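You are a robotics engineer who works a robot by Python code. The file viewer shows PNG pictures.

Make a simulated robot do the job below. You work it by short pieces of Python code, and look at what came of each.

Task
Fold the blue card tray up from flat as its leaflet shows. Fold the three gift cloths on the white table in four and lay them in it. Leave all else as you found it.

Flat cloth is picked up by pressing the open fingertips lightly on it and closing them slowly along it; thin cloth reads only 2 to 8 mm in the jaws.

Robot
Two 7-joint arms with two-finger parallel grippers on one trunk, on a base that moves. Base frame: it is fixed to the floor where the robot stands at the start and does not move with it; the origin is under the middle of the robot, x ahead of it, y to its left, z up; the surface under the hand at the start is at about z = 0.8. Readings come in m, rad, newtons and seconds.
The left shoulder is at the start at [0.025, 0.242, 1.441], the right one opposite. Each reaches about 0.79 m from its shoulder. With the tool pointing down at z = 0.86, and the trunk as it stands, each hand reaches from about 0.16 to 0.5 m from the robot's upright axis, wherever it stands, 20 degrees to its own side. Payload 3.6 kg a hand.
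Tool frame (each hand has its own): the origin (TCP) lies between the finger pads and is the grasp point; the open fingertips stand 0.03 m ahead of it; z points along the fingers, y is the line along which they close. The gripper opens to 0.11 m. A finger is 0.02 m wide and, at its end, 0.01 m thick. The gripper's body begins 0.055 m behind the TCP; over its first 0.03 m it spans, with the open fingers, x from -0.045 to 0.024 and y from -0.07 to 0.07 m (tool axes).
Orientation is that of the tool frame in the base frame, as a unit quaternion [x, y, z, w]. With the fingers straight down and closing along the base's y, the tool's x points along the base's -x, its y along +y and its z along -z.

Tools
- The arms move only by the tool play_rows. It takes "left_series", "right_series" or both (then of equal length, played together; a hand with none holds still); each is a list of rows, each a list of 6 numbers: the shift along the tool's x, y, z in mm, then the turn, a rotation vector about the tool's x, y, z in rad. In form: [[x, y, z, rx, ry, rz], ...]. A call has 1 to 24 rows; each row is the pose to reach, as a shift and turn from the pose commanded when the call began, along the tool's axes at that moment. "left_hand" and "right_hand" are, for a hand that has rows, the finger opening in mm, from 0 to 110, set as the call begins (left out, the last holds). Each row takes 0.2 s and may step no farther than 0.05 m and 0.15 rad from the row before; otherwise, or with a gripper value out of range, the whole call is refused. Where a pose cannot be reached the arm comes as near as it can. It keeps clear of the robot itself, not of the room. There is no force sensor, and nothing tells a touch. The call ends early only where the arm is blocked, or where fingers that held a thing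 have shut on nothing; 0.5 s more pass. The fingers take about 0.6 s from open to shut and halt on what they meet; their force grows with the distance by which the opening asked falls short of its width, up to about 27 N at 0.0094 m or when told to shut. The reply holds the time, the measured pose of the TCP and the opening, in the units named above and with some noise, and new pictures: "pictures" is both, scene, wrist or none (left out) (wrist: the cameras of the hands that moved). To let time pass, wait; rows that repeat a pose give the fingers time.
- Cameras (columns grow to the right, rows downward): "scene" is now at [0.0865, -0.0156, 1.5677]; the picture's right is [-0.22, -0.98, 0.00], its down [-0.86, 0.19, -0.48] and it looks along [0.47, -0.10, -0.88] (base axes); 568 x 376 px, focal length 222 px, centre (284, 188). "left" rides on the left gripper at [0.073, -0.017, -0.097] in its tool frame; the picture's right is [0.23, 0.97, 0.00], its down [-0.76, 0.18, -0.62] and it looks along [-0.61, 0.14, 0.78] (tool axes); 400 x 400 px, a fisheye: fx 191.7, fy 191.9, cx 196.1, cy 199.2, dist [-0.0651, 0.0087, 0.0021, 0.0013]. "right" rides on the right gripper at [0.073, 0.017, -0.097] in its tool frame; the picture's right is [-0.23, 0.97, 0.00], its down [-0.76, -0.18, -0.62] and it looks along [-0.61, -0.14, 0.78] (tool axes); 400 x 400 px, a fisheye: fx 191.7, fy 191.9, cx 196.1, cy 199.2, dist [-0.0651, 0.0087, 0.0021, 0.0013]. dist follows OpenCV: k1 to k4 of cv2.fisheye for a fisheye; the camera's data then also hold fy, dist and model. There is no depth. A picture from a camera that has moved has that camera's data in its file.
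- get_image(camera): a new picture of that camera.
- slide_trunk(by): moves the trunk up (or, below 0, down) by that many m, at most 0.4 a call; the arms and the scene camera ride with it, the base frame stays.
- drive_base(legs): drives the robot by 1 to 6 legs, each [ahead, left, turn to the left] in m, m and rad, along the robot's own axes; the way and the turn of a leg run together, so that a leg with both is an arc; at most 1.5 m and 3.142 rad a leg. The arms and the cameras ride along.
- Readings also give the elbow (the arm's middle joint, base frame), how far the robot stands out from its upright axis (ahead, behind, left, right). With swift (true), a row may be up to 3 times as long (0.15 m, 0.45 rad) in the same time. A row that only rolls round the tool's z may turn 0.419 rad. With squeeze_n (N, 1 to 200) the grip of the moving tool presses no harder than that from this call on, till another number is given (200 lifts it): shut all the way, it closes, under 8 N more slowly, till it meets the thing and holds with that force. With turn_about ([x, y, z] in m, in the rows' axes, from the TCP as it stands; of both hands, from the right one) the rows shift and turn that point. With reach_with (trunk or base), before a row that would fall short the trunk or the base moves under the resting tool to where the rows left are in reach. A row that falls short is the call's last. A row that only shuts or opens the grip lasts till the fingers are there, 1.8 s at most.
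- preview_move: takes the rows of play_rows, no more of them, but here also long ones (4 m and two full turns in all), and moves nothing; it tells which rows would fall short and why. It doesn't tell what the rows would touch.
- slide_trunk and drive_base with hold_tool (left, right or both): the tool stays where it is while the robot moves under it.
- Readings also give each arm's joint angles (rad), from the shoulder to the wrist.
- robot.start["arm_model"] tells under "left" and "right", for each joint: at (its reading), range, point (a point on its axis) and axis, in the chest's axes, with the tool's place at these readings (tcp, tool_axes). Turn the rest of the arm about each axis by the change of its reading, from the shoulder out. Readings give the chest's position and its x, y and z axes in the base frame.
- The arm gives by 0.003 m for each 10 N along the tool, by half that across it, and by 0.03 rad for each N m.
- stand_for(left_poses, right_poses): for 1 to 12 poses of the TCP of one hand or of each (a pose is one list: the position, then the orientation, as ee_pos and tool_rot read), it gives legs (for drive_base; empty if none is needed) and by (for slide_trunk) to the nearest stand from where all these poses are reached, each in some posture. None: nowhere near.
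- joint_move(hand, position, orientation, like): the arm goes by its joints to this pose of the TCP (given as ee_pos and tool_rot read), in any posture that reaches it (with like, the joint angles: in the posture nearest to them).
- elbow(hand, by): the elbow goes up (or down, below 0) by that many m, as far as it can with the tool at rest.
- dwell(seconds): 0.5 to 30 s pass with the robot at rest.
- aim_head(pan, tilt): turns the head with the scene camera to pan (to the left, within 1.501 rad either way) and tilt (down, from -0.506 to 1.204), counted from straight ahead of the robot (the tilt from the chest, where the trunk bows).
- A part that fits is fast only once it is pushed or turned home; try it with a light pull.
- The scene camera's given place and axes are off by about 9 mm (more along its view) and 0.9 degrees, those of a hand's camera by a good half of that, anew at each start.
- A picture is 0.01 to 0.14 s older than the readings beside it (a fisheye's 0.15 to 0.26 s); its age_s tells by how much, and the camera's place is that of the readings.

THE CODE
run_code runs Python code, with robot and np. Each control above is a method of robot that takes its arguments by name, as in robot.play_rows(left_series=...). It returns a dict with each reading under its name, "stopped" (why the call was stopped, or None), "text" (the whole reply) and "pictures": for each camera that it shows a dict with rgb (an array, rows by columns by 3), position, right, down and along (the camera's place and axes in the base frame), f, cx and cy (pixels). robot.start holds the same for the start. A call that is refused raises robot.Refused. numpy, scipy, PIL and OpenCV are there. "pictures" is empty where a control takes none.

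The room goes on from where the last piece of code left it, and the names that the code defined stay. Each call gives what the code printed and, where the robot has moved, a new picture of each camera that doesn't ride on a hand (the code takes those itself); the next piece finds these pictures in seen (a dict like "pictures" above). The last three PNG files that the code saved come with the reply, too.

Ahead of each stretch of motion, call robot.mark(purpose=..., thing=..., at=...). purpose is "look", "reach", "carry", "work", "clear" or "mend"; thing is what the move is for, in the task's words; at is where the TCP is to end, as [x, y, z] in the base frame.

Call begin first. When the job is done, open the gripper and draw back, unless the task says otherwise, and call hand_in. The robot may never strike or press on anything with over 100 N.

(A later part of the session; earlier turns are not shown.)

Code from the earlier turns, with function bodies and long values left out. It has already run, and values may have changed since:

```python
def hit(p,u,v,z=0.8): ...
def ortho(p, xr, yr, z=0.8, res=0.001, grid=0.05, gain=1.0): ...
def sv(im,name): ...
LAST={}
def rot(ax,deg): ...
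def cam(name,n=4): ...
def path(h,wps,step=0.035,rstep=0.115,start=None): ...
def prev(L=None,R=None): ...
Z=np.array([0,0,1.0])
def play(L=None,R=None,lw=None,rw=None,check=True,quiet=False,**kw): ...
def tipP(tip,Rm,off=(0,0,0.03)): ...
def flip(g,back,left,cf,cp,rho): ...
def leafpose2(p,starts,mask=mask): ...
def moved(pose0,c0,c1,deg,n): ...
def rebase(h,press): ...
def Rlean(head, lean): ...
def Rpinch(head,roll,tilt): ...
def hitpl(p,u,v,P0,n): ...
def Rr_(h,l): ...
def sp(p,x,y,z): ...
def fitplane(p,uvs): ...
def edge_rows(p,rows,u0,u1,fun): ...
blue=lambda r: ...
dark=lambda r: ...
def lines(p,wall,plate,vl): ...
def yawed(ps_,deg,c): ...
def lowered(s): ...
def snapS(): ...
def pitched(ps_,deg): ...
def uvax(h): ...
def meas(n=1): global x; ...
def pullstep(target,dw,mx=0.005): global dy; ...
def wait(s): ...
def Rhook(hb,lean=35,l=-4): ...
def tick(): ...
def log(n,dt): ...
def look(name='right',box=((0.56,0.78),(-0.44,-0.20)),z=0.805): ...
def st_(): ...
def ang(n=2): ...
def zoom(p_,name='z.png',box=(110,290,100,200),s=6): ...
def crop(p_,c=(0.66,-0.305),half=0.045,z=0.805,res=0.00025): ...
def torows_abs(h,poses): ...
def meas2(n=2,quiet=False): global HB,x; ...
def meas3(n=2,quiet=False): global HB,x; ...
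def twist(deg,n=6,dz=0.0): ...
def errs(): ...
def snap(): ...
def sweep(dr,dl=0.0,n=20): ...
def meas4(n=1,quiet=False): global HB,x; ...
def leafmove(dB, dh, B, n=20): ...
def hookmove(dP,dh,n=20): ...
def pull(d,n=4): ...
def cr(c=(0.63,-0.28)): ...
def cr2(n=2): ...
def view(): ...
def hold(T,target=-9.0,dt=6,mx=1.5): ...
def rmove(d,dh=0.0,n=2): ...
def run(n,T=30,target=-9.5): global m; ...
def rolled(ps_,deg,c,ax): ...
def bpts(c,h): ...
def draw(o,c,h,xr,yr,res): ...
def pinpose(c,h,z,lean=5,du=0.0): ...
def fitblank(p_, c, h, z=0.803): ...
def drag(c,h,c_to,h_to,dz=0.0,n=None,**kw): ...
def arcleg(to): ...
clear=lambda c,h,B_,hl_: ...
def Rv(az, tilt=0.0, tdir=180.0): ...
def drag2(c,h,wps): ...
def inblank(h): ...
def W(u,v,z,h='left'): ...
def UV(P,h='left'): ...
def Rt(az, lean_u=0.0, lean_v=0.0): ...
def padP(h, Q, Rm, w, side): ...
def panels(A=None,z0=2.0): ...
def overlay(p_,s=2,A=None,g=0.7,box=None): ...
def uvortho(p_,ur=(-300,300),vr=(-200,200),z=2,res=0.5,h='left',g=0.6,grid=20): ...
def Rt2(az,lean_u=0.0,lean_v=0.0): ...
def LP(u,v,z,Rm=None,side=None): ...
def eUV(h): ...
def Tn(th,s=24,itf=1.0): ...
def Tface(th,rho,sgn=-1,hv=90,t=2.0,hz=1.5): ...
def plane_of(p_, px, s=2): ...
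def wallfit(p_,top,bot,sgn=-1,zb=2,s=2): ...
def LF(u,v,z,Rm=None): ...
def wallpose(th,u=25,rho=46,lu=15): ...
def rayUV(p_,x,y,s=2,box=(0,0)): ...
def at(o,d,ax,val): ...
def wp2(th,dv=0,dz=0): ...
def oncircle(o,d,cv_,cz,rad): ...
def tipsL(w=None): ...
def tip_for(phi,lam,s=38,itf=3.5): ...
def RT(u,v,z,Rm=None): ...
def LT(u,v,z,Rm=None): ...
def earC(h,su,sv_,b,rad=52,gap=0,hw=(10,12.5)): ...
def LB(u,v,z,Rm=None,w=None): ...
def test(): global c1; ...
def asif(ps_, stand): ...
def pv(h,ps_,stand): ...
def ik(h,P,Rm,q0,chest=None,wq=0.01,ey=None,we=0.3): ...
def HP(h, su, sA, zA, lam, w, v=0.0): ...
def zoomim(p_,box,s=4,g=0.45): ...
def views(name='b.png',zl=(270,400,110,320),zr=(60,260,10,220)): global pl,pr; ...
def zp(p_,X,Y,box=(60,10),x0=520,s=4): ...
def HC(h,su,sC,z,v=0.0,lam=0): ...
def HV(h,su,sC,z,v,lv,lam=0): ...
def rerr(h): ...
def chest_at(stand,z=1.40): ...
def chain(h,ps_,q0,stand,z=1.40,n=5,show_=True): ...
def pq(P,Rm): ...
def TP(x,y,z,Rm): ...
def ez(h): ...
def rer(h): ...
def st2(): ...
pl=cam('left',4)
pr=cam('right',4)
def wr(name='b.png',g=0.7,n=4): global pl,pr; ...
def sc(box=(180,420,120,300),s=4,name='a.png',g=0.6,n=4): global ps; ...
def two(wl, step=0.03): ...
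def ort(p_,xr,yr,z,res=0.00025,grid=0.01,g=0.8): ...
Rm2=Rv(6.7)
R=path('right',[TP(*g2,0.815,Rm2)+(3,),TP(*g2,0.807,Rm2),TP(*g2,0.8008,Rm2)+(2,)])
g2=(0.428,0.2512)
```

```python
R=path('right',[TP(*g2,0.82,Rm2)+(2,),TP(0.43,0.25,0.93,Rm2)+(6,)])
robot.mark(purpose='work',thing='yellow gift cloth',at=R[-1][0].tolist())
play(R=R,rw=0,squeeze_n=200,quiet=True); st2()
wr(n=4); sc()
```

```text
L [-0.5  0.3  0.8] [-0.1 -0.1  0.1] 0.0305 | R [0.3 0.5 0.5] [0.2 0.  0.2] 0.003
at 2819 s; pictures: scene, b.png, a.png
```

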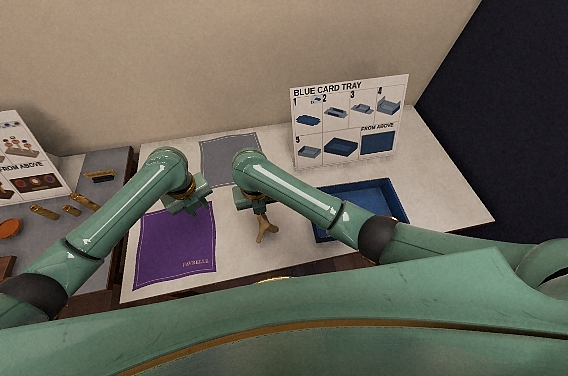

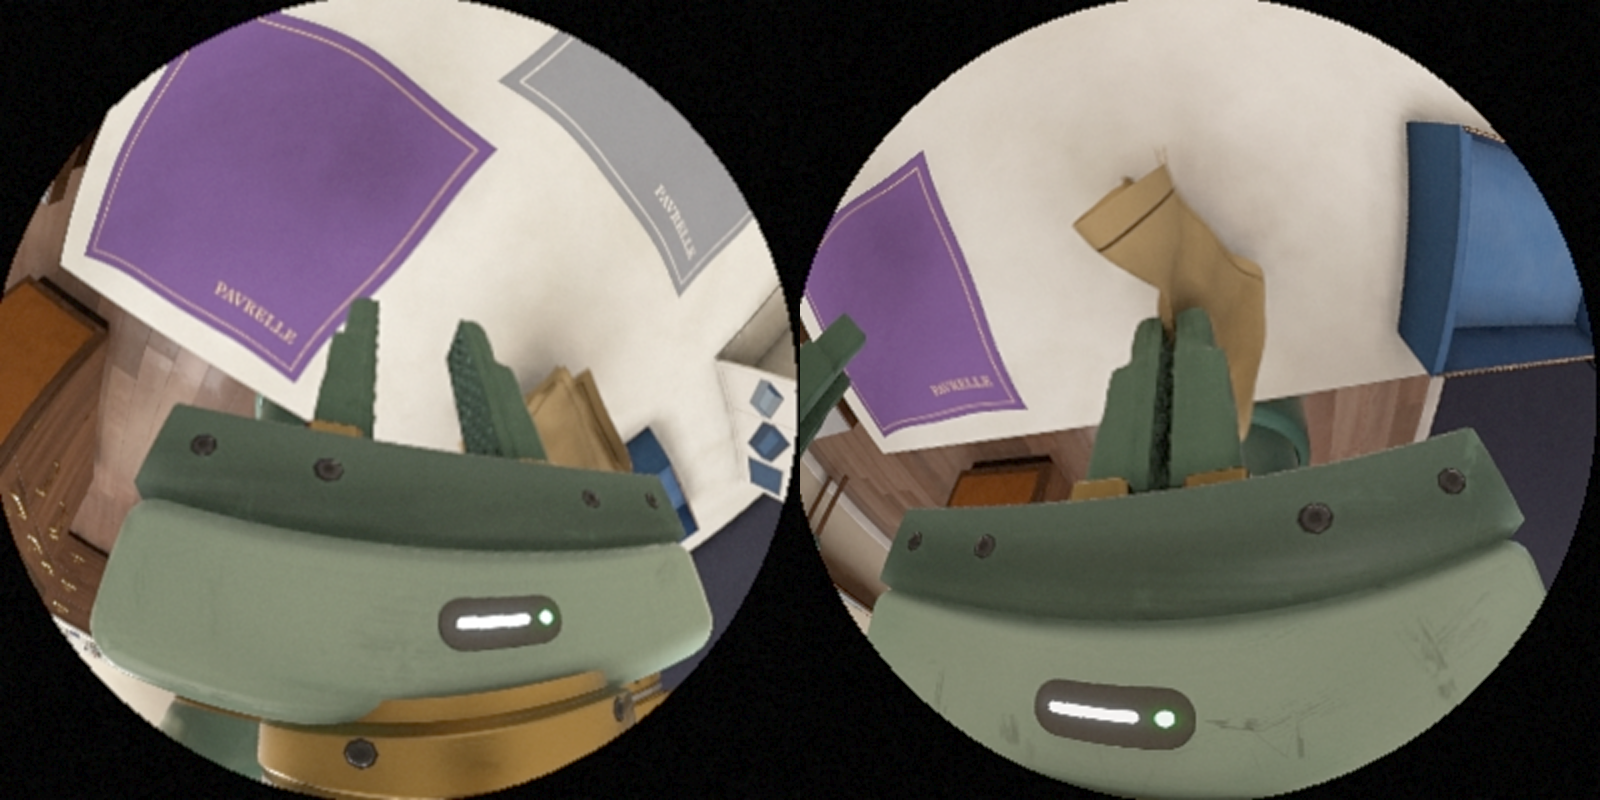

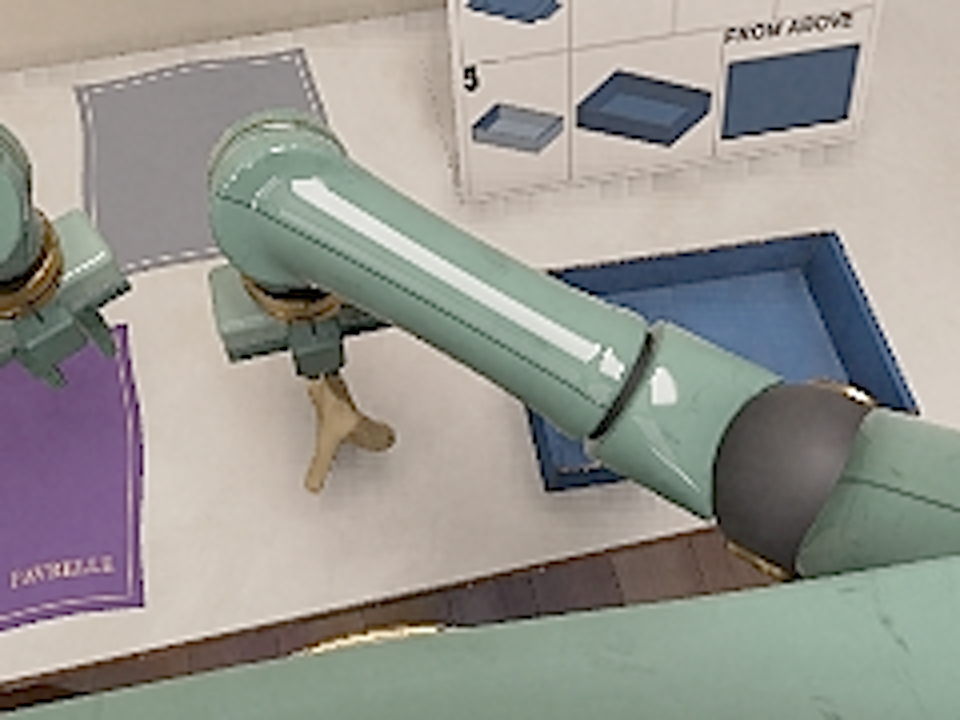

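```python
wr(n=8); ps=cam('scene',12)
for nm,uv in(('near wing',(258.5,242.5)),('belly',(278,229.5))):
    print(nm,[np.round(hit(ps,uv[0],uv[1],z),3) for z in(0.82,0.86,0.90,0.93)])
for nm,uv in(('ridge far end',(1075-800,225)),('far corner',(1163-800,152)),('belly',(1262-800,268))):
    print(nm,[np.round(hit(pr,uv[0]/2,uv[1]/2,z),3) for z in(0.82,0.86,0.90,0.93)])
for nm,uv in(('c1',(565,366)),('c2',(588,371))):
    print(nm,[np.round(hit(pl,uv[0]/2,uv[1]/2,z),3) for z in(0.81,0.82,0.84)])
sv(zoomim(ps,(235,305,195,255),12,0.7),'a.png')
sv(np.hstack([zoomim(pr,(120,260,60,230),5,0.8),zoomim(pl,(230,370,130,300),5,0.8)]),'b.png')
sv(ort(ps,(0.30,0.58),(-0.27,0.12),0.804,0.0004,0.01,0.5),'c.png')
```

```text
near wing [array([0.369, 0.265, 0.82 ]), array([0.357, 0.262, 0.86 ]), array([0.346, 0.259, 0.9  ]), array([0.337, 0.257, 0.93 ])]
belly [array([0.404, 0.198, 0.82 ]), array([0.39 , 0.199, 0.86 ]), array([0.377, 0.2  , 0.9  ]), array([0.366, 0.201, 0.93 ])]
ridge far end [array([0.455, 0.314, 0.82 ]), array([0.462, 0.301, 0.86 ]), array([0.469, 0.287, 0.9  ]), array([0.474, 0.277, 0.93 ])]
far corner [array([0.493, 0.255, 0.82 ]), array([0.493, 0.252, 0.86 ]), array([0.493, 0.249, 0.9  ]), array([0.494, 0.247, 0.93 ])]
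belly [array([0.413, 0.202, 0.82 ]), array([0.427, 0.208, 0.86 ]), array([0.441, 0.214, 0.9  ]), array([0.452, 0.219, 0.93 ])]
c1 [array([0.476, 0.251, 0.81 ]), array([0.476, 0.26 , 0.82 ]), array([0.478, 0.278, 0.84 ])]
c2 [array([0.49 , 0.229, 0.81 ]), array([0.49 , 0.239, 0.82 ]), array([0.491, 0.259, 0.84 ])]
at 2819 s; pictures: a.png, b.png, c.png
```

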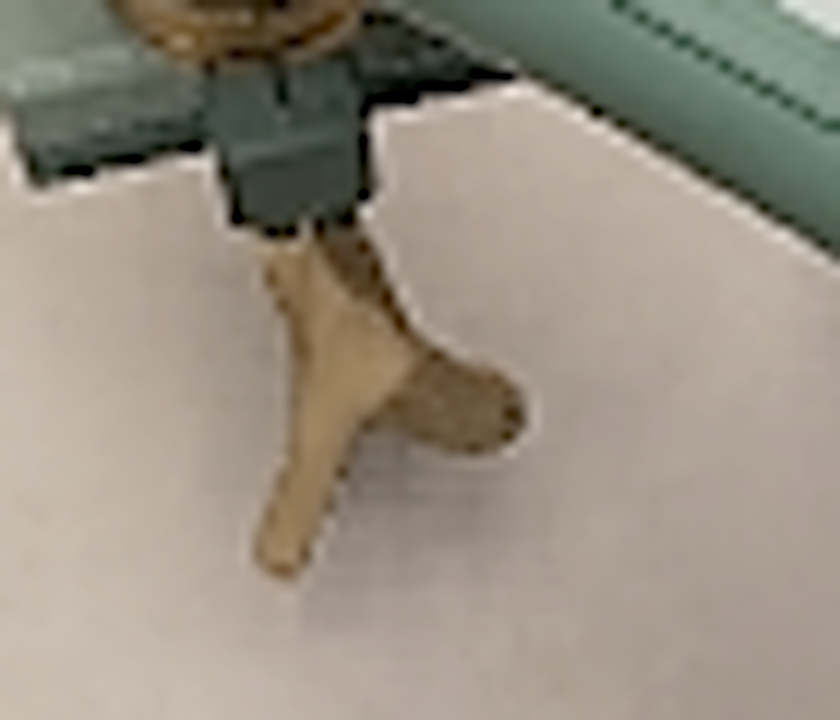

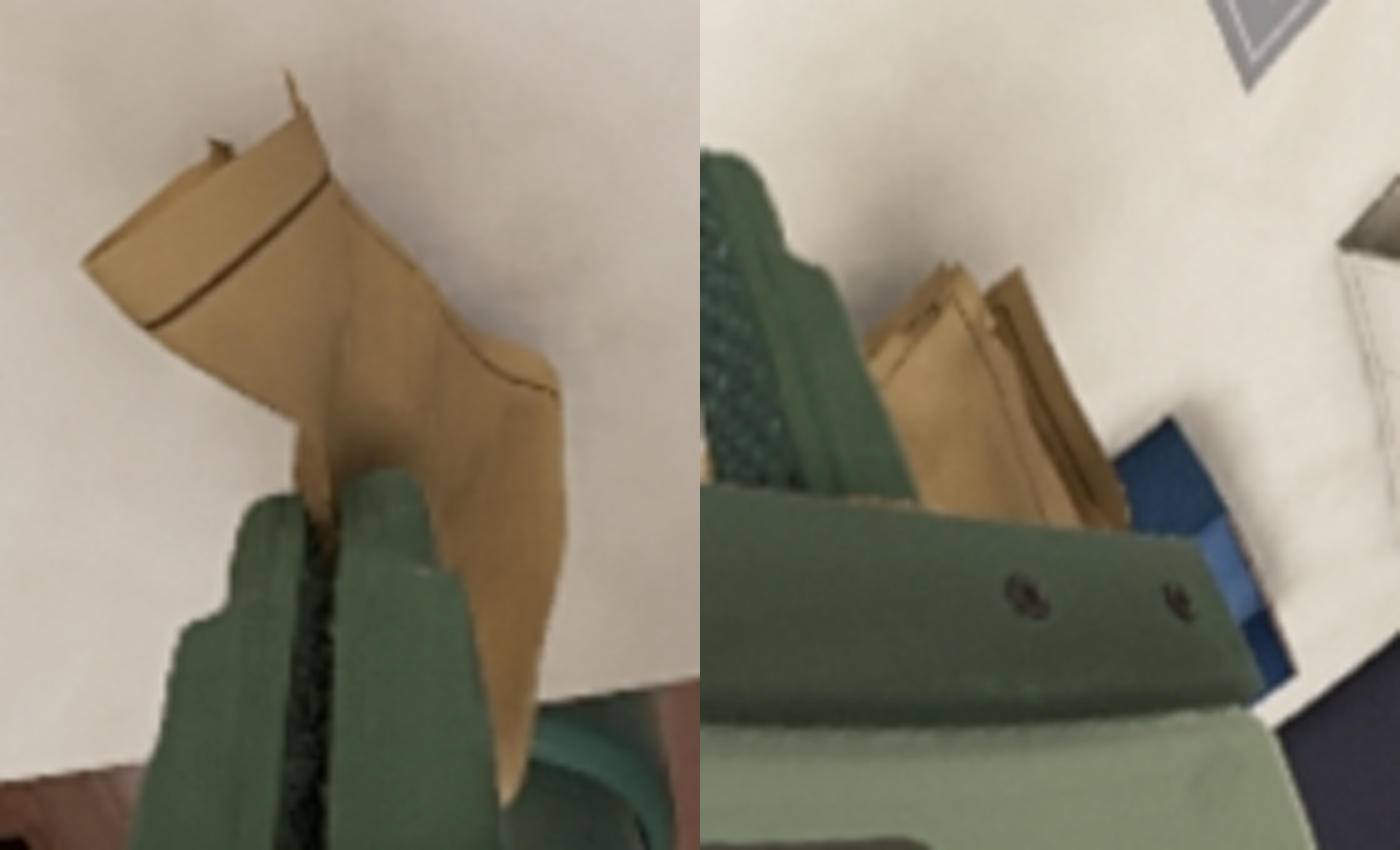

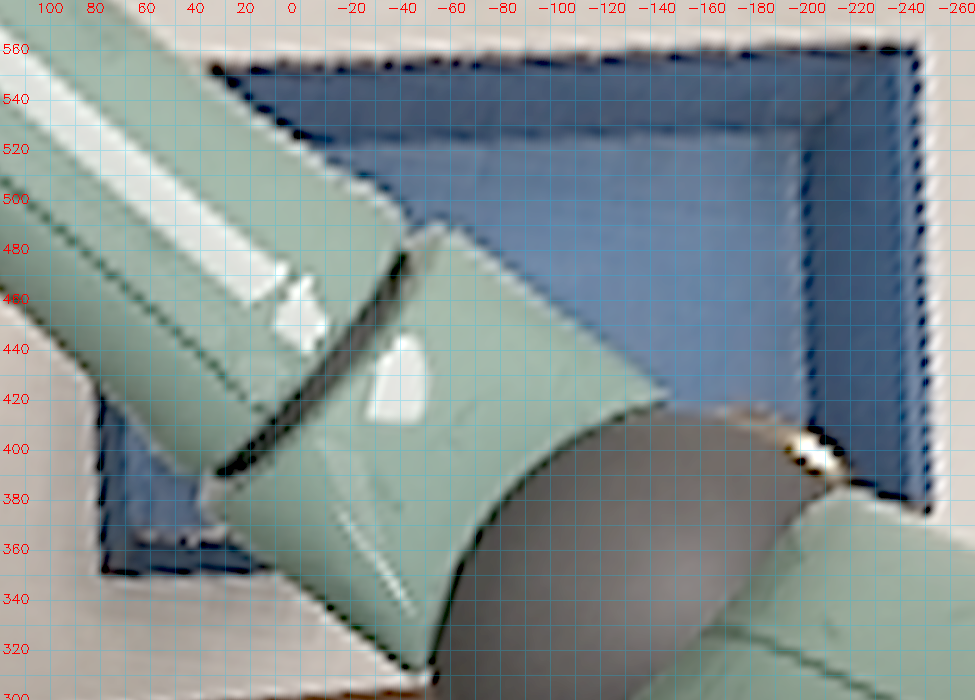

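```python
CT=np.array([0.443,-0.066]); HT=2.0
def TR(u,v,z,lam,az=0,zf=0.806):
    e_u,e_v=uvax(HT); Rm=rot(e_v,lam)@Rv(HT+az)
    return (tipP(np.r_[CT,zf]+(u*e_u+v*e_v+z*Z)/1000,Rm),Rm)
print(np.round(TR(0,0,0,20)[0]-TR(0,0,0,0)[0],4))
R1=path('right',[TP(0.433,0.225,0.985,Rv(6))+(2,),TP(0.436,0.17,1.0,Rv(5))+(2,),TR(-125,0,194,0),TR(-104,0,180,0)+(2,),TR(-102,0,125,0)+(3,)],step=0.03)
R2=path('right',[TR(-94,0,108,3),TR(-72,0,88,8),TR(-47,0,66,13),TR(-22,0,45,18),TR(3,0,27,22),TR(25,0,15,25)],step=0.02,start=R1[-1])
print(len(R1),len(R2),prev(None,R1+R2))
robot.mark(purpose='carry',thing='yellow gift cloth',at=R2[-1][0].tolist())
play(R=R1,quiet=True); st2()
wr(n=3); sc((240,460,130,290))
```

```text
[ 0.0004 -0.0103 -0.0018]
14 11 every row is in reach
L [-0.3  0.3  0.6] [-0.1 -0.1  0.1] 0.0305 | R [-0.3  0.9 -0.5] [-0.1 -0.1  0.2] 0.003
at 2822 s; pictures: scene, b.png, a.png
```

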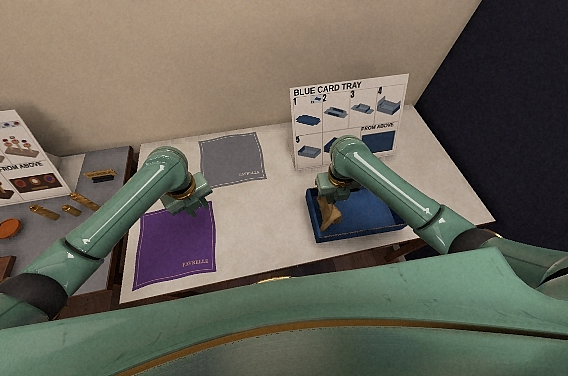

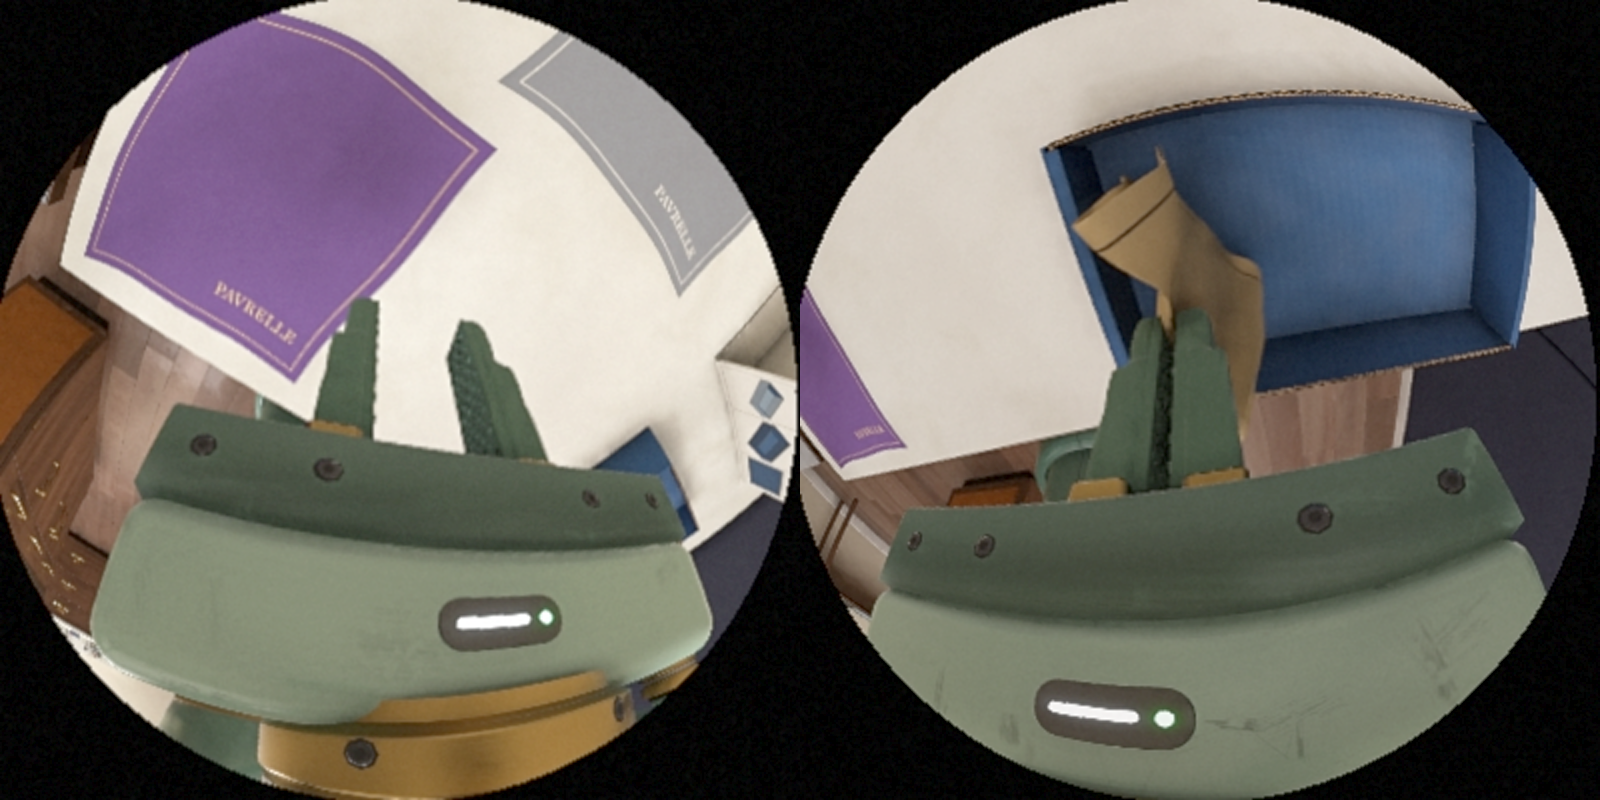

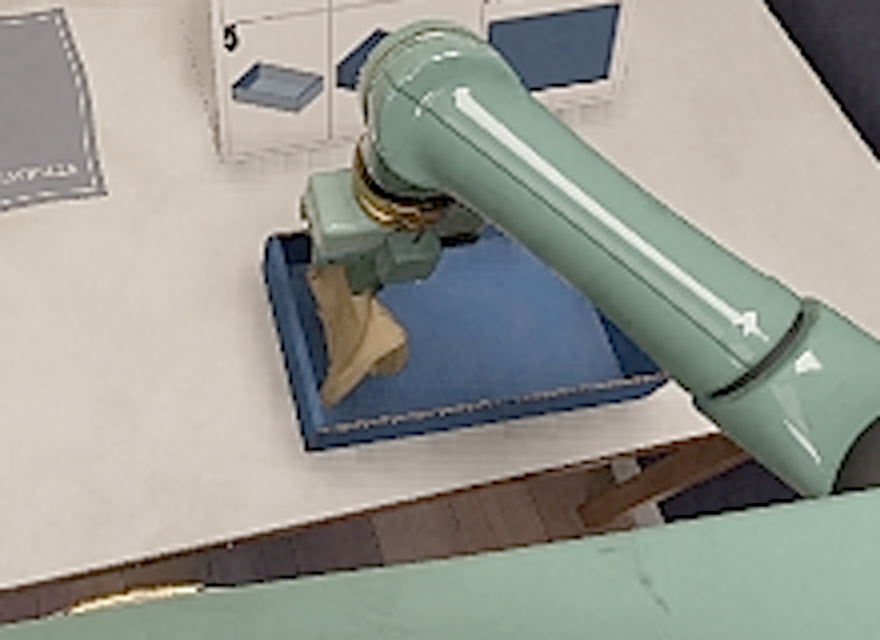

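```python
play(R=R2,quiet=True); st2()
wr(n=4); sc((280,440,150,270),6)
```

```text
L [-0.2  0.1  0.5] [-0.1 -0.1  0.1] 0.0305 | R [ 0.2  0.2 -0.4] [0.1 0.1 0.1] 0.003
at 2825 s; pictures: scene, b.png, a.png
```

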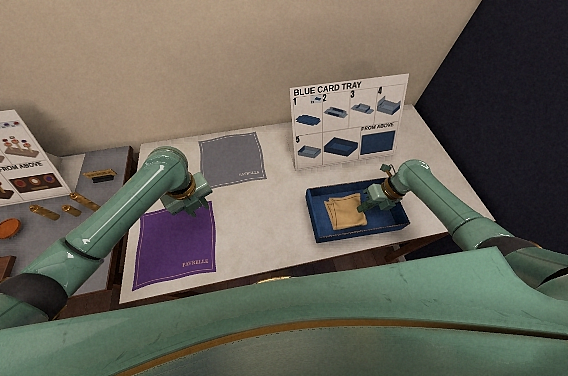

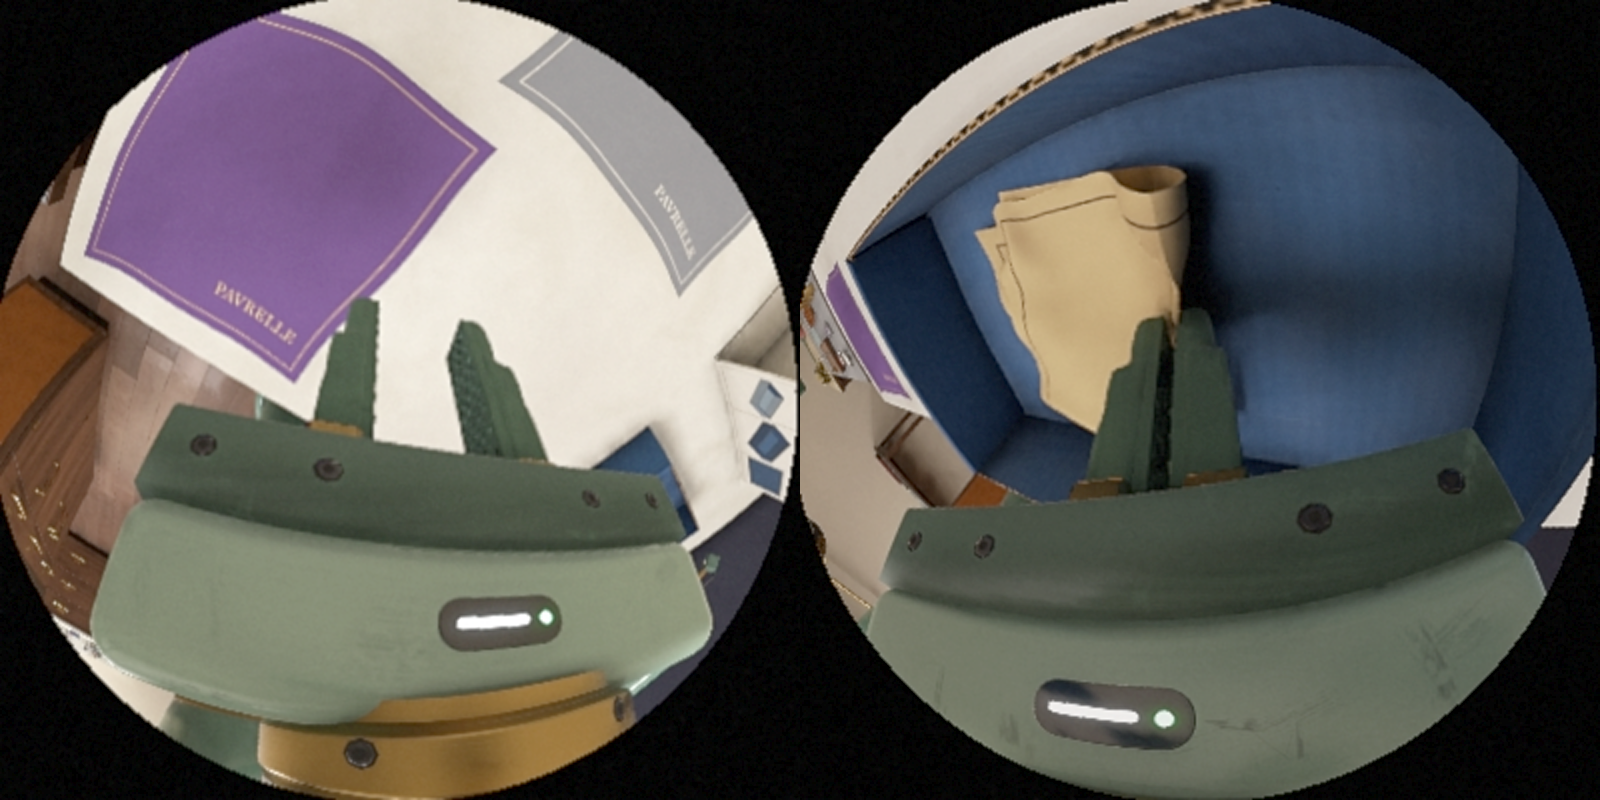

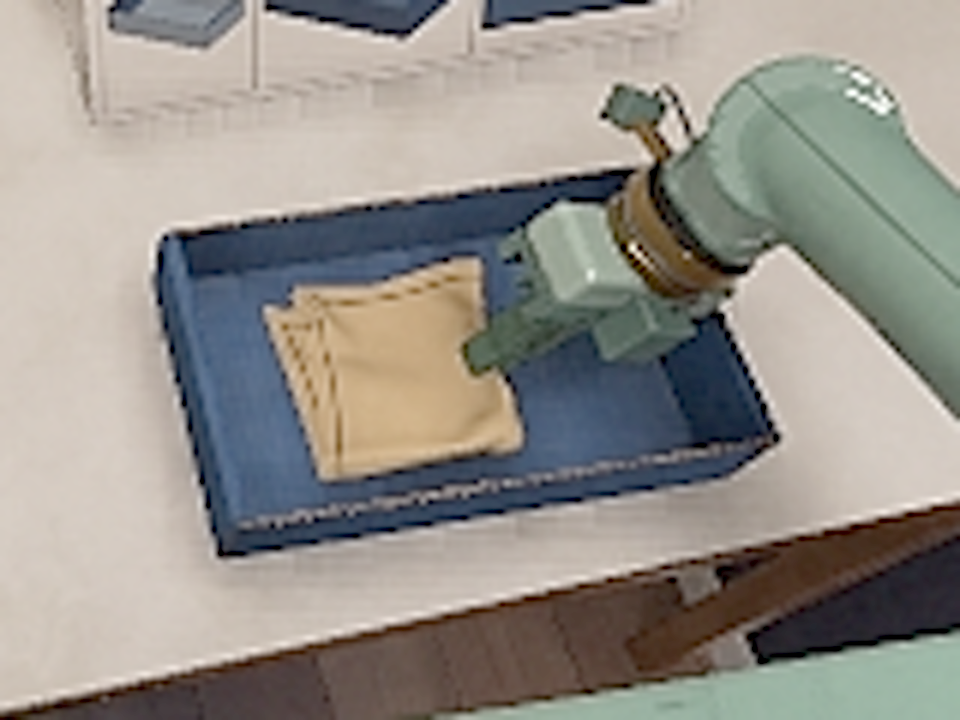

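```python
R=path('right',[TR(45,0,14,19),TR(65,0,11,13),TR(88,0,8,8)],step=0.015)
robot.mark(purpose='carry',thing='yellow gift cloth',at=R[-1][0].tolist())
play(R=R,quiet=True); st2()
wr(n=6); sc((280,440,150,270),6)
sv(ort(pr,(0.34,0.55),(-0.23,0.02),0.809,0.0003,0.01,0.7),'c.png')
```

```text
L [-0.4  0.2  0.6] [-0.1 -0.1  0.1] 0.0305 | R [-0.4  0.3 -0.4] [ 0.1 -0.  -0. ] 0.003
at 2827 s; pictures: scene, b.png, a.png, c.png
```

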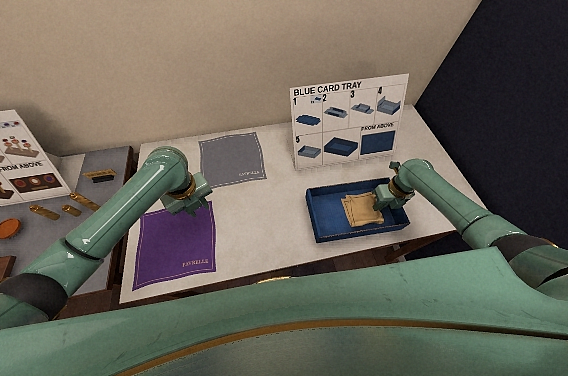

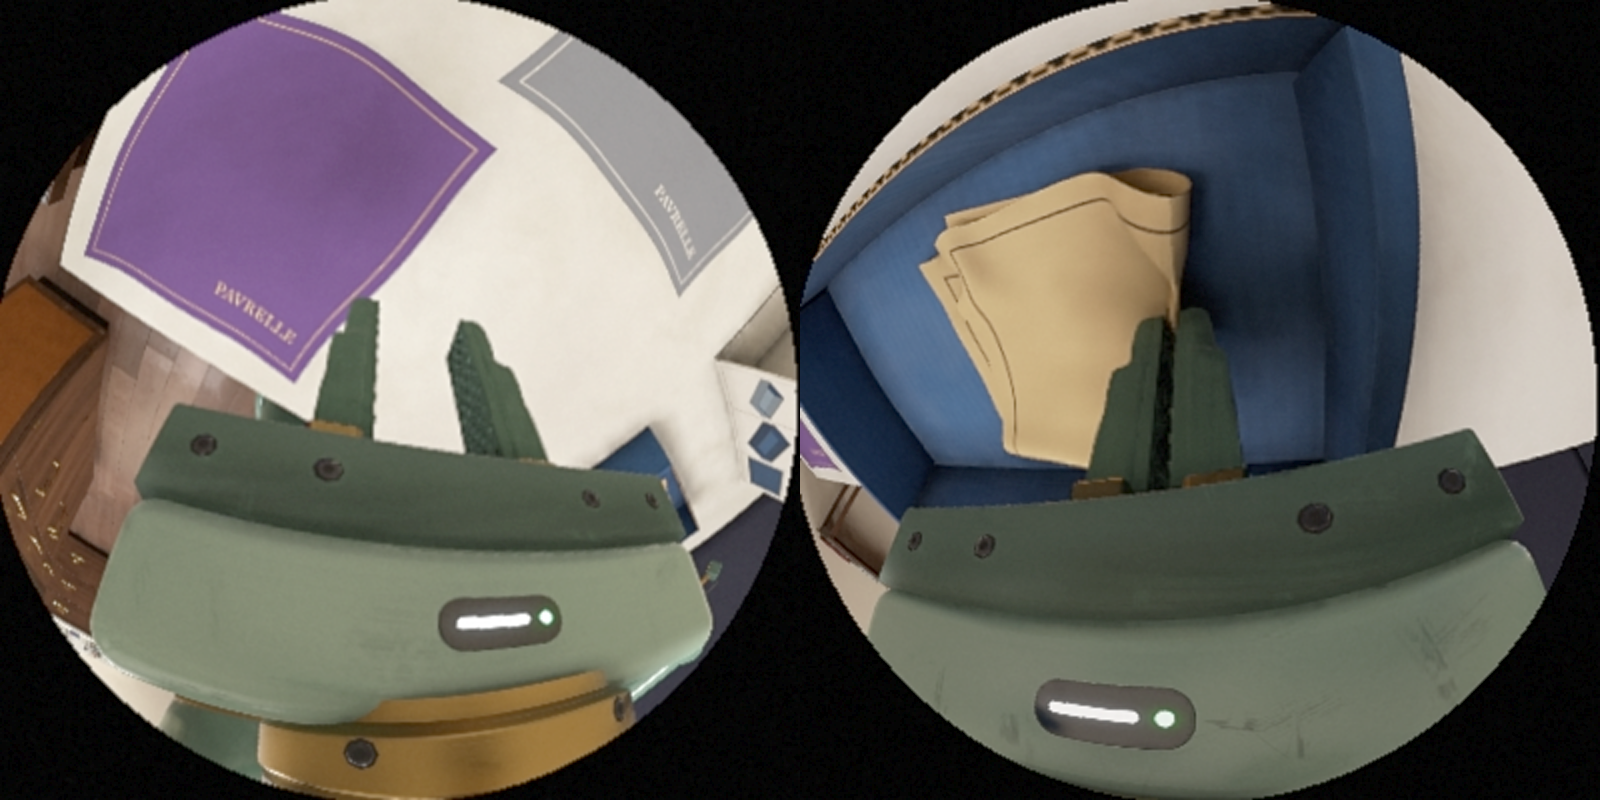

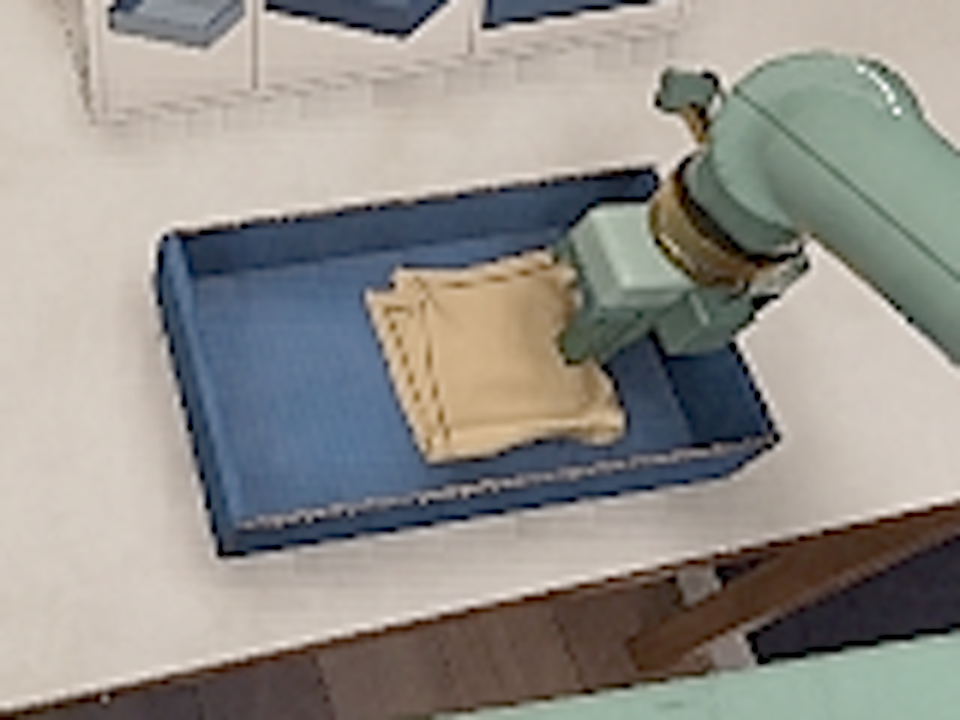

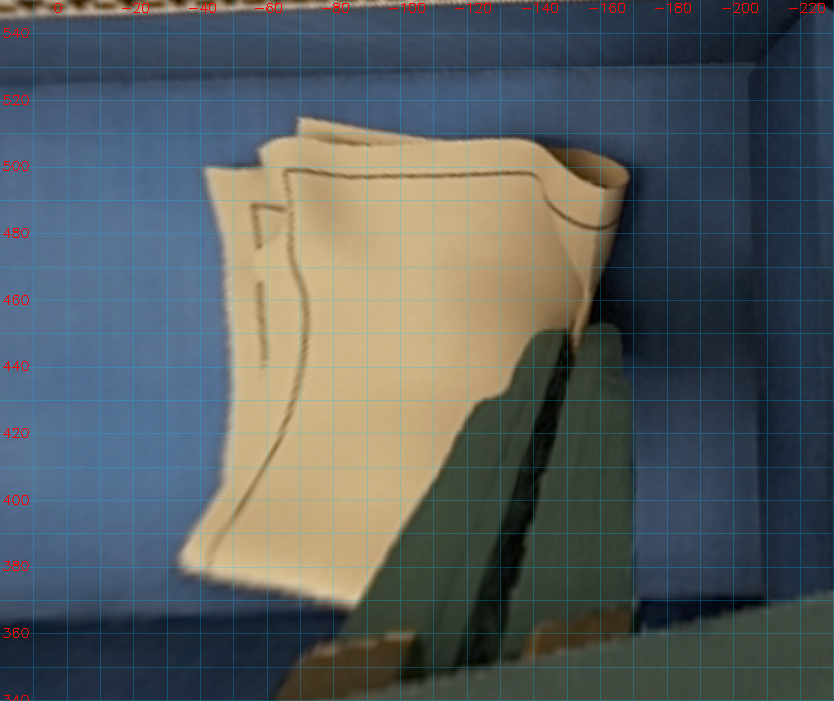

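```python
R=path('right',[TR(88,0,8,8)+(2,),TR(96,0,22,6),TR(96,0,45,4),TR(85,0,85,0),TR(45,0,125,0)],step=0.03)
robot.mark(purpose='clear',thing='yellow gift cloth',at=R[-1][0].tolist())
play(R=R,rw=20,quiet=True); st2()
wr(n=6); sc((280,440,150,270),6)
sv(ort(pr,(0.34,0.55),(-0.23,0.02),0.809,0.0003,0.01,0.7),'c.png')
```

```text
L [-0.4  0.2  0.6] [-0.1 -0.1  0.1] 0.0305 | R [-0.4  0.7 -0. ] [ 0.2 -0.1 -0.1] 0.02
at 2829 s; pictures: scene, b.png, a.png, c.png
```

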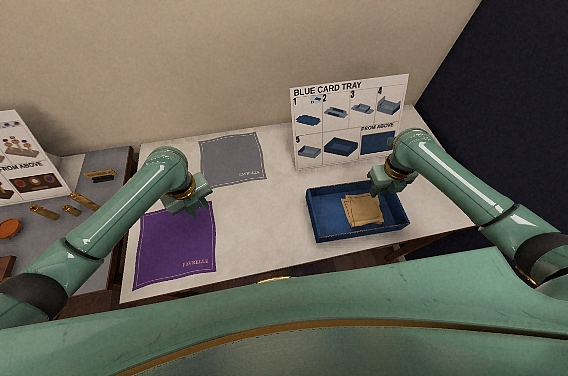

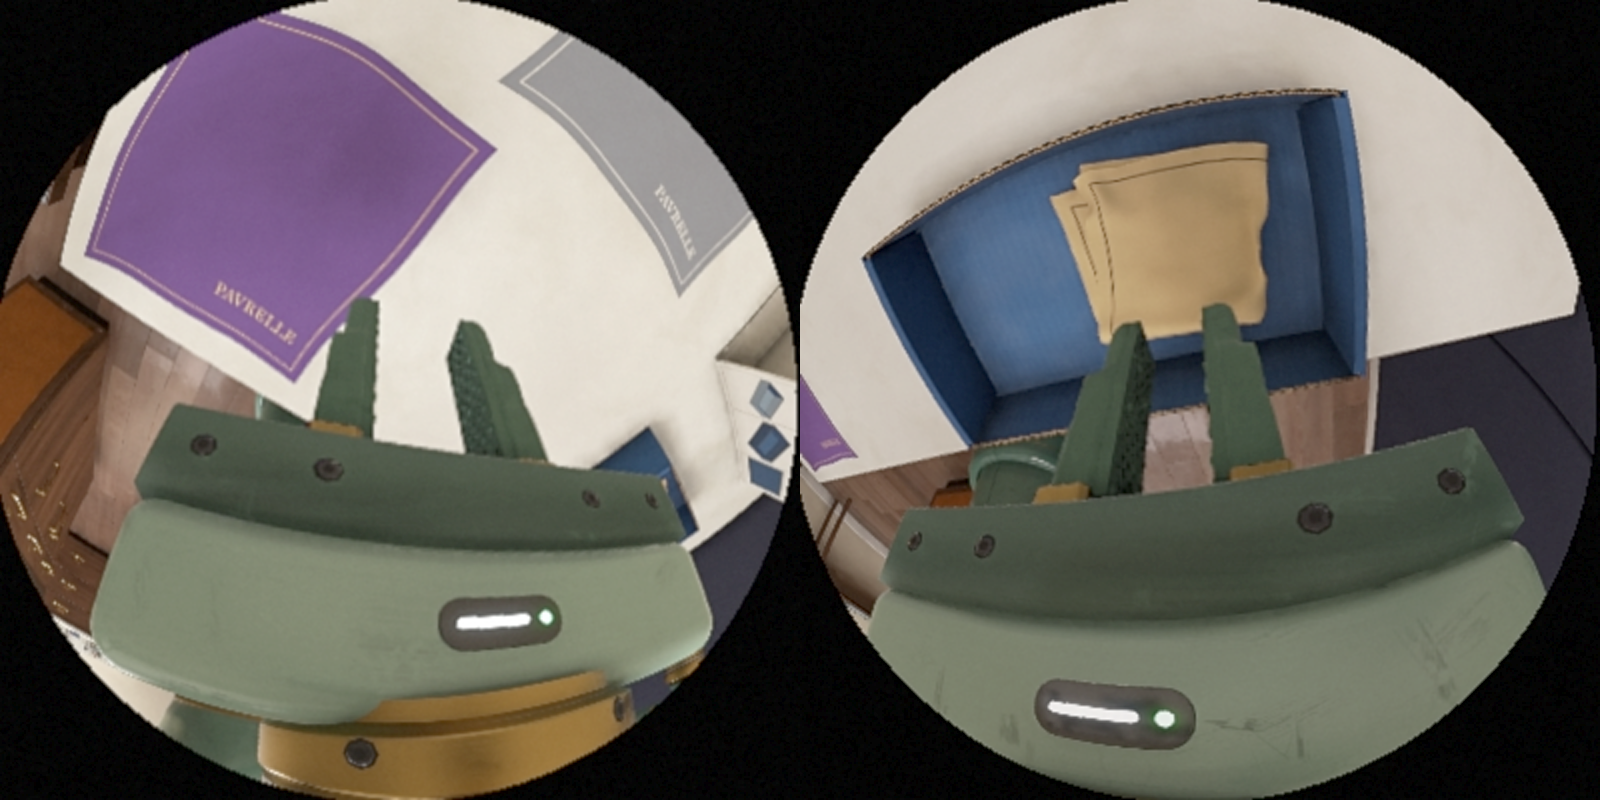

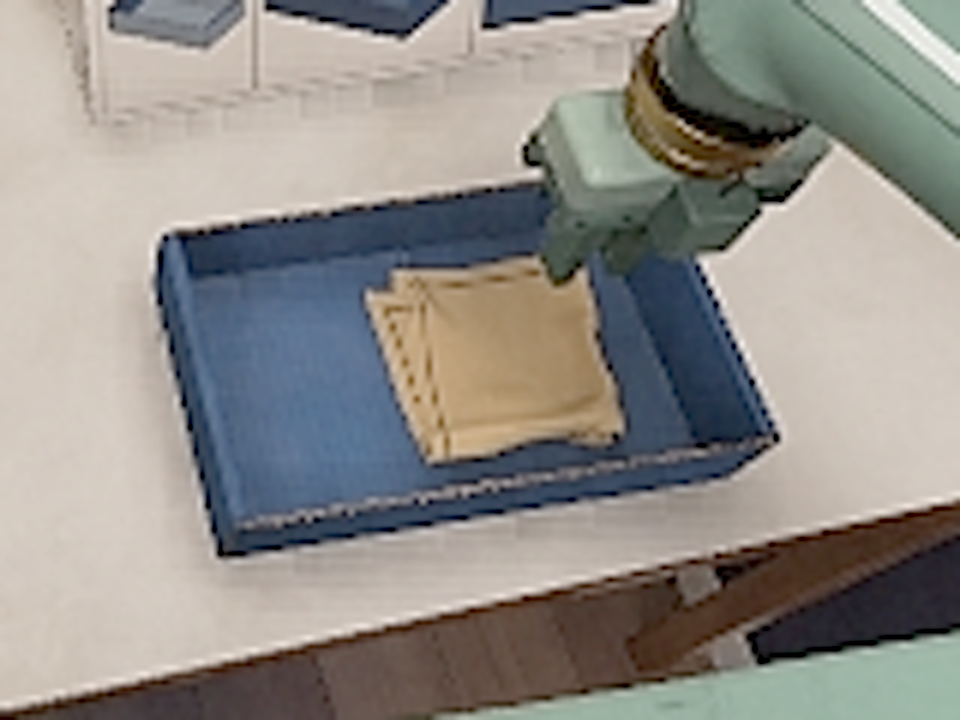

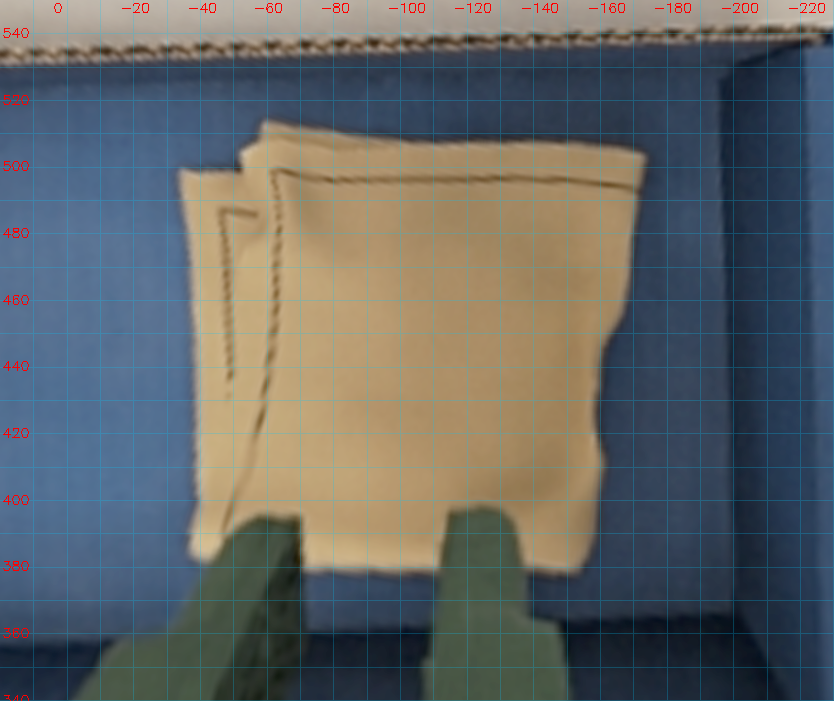

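```python
qL=np.array(LAST['left_joint angles']); qR=np.array(LAST['right_joint angles'])
S2=(0.05,0.35,0.14)
for z in(1.40,1.30):
    print('chest',z)
    chain('left',[TP(0.407,0.634,0.92,Rv(94)),TP(0.407,0.634,0.80,Rv(94)),TP(0.49,0.47,0.93,Rv(94)),TP(0.37,0.46,0.815,Rv(94,30,184))],qL,S2,z)
    chain('right',[TP(0.423,0.434,0.92,Rv(-86)),TP(0.423,0.434,0.80,Rv(-86)),TP(0.50,0.27,0.93,Rv(-86)),TP(0.385,0.26,0.815,Rv(-86,30,184)),TP(0.43,0.36,0.80,Rv(4)),TR(-104,0,190,0),TR(10,0,15,20),TR(100,0,190,0)],qR,S2,z)
    chain('right',[TP(0.63,0.34,0.80,Rv(4,35,184))],qR,S2,z)
    chain('left',[TP(0.63,0.34,0.80,Rv(4,35,184))],qL,S2,z)
ps=cam('scene',10)
sv(ortho(ps,(0.2,0.95),(0.1,0.85),0.802,0.0008,0.05),'a.png')
sv(zoomim(pl,(0,200,100,300),4,0.5),'b.png')
```

```text
chest 1.4
left [0.407 0.634 0.95 ] q [ 0.34  0.5  -0.62  1.65  1.27 -2.02 -0.39] e 0.000 0.00 elb [0.14 0.74 1.14]
left [0.407 0.634 0.83 ] q [ 0.35  0.37 -0.71  1.19  0.97 -1.52 -0.74] e 0.000 0.00 elb [0.15 0.7  1.13]
left [0.49 0.47 0.96] q [ 0.6   0.01 -0.73  1.2   1.07 -2.03 -0.3 ] e 0.000 0.00 elb [0.23 0.6  1.15]
left [0.355 0.459 0.841] q [ 0.14  0.29 -1.11  1.53  0.13 -1.28 -0.06] e 0.000 0.00 elb [0.09 0.66 1.1 ]
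right [0.423 0.434 0.95 ] q [ 0.37 -0.24 -0.64  1.26  0.76 -2.11 -0.1 ] e 0.000 0.00 elb [0.22 0.22 1.13]
right [0.423 0.434 0.83 ] q [ 0.51 -0.27 -0.8   0.64  0.61 -1.41 -0.36] e 0.000 0.00 elb [0.25 0.24 1.15]
right [0.5  0.27 0.96] q [ 0.4   0.08 -0.44  1.44  1.02 -2.2  -0.3 ] e 0.000 0.00 elb [0.25 0.12 1.12]
right [0.37  0.259 0.841] q [-0.08  0.35 -0.83  1.65  0.05 -1.23 -0.15] e 0.000 0.00 elb [0.12 0.03 1.1 ]
right [0.43 0.36 0.83] q [ 0.57  0.08 -1.19  0.99  1.01 -1.45 -1.76] e 0.000 0.00 elb [0.28 0.14 1.14]
right [0.439 0.038 1.026] q [ 0.51  1.18 -0.91  1.95  1.6  -1.64 -1.86] e 0.000 0.00 elb [ 0.23 -0.15  1.29]
right [ 0.444 -0.086  0.849] q [ 0.15  0.74 -0.22  0.95  1.57 -1.44 -2.99] e 0.003 0.07 elb [ 0.2  -0.08  1.17]
right [ 0.446 -0.166  1.026] q [-0.11  1.21 -0.09  1.51  1.7  -1.63 -2.57] e 0.000 0.00 elb [ 0.17 -0.17  1.28]
right [0.613 0.339 0.825] q [ 0.73 -0.17 -1.08  0.19  0.14 -0.44 -1.92] e 0.011 0.06 elb [0.31 0.22 1.18]
left [0.613 0.339 0.825] q [ 0.73 -0.35 -1.22  0.19  0.09 -0.35 -1.88] e 0.061 0.23 elb [0.25 0.49 1.2 ]
chest 1.3
left [0.407 0.634 0.95 ] q [ 0.55  0.66 -0.74  1.88  1.69 -2.27 -0.03] e 0.000 0.00 elb [0.17 0.79 1.09]
left [0.407 0.634 0.83 ] q [ 0.39  0.54 -0.75  1.58  1.25 -1.87 -0.42] e 0.000 0.00 elb [0.15 0.75 1.05]
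left [0.49 0.47 0.96] q [ 0.79  0.14 -0.89  1.44  1.56 -2.34  0.11] e 0.000 0.00 elb [0.27 0.65 1.09]
left [0.355 0.459 0.841] q [ 0.34  0.43 -1.28  1.91  0.47 -1.71  0.2 ] e 0.000 0.00 elb [0.13 0.71 1.02]
right [0.423 0.434 0.95 ] q [ 0.59 -0.1  -0.85  1.51  1.44 -2.58  0.49] e 0.000 0.00 elb [0.29 0.19 1.05]
right [0.423 0.434 0.83 ] q [ 0.56 -0.07 -1.    1.19  1.04 -1.92  0.06] e 0.000 0.00 elb [0.28 0.19 1.05]
right [0.5  0.27 0.96] q [ 0.67  0.36 -0.78  1.66  1.66 -2.43  0.24] e 0.000 0.00 elb [0.32 0.05 1.08]
right [0.37  0.259 0.841] q [ 0.18  0.57 -1.13  2.03  0.42 -1.69  0.23] e 0.000 0.00 elb [ 0.19 -0.02  1.03]
right [0.43 0.36 0.83] q [ 0.75  0.25 -1.35  1.42  1.32 -1.73 -1.4 ] e 0.000 0.00 elb [0.33 0.1  1.08]
right [0.439 0.038 1.026] q [ 0.88  1.32 -1.09  2.1   1.9  -1.8  -1.73] e 0.000 0.00 elb [ 0.24 -0.17  1.25]
right [ 0.444 -0.086  0.849] q [ 0.47  1.26 -1.09  1.33  2.14 -1.1  -2.96] e 0.000 0.00 elb [ 0.21 -0.16  1.2 ]
right [ 0.446 -0.166  1.026] q [ 0.66  1.61 -0.96  1.67  2.01 -1.51 -2.54] e 0.000 0.00 elb [ 0.17 -0.19  1.3 ]
right [0.613 0.339 0.825] q [ 0.59  0.06 -0.84  1.01  0.32 -1.15 -1.93] e 0.000 0.00 elb [0.3  0.14 1.05]
left [0.613 0.339 0.825] q [ 0.91 -0.39 -1.56  0.28  0.64 -0.69 -1.81] e 0.010 0.09 elb [0.28 0.48 1.13]
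at 2829 s; pictures: a.png, b.png
```

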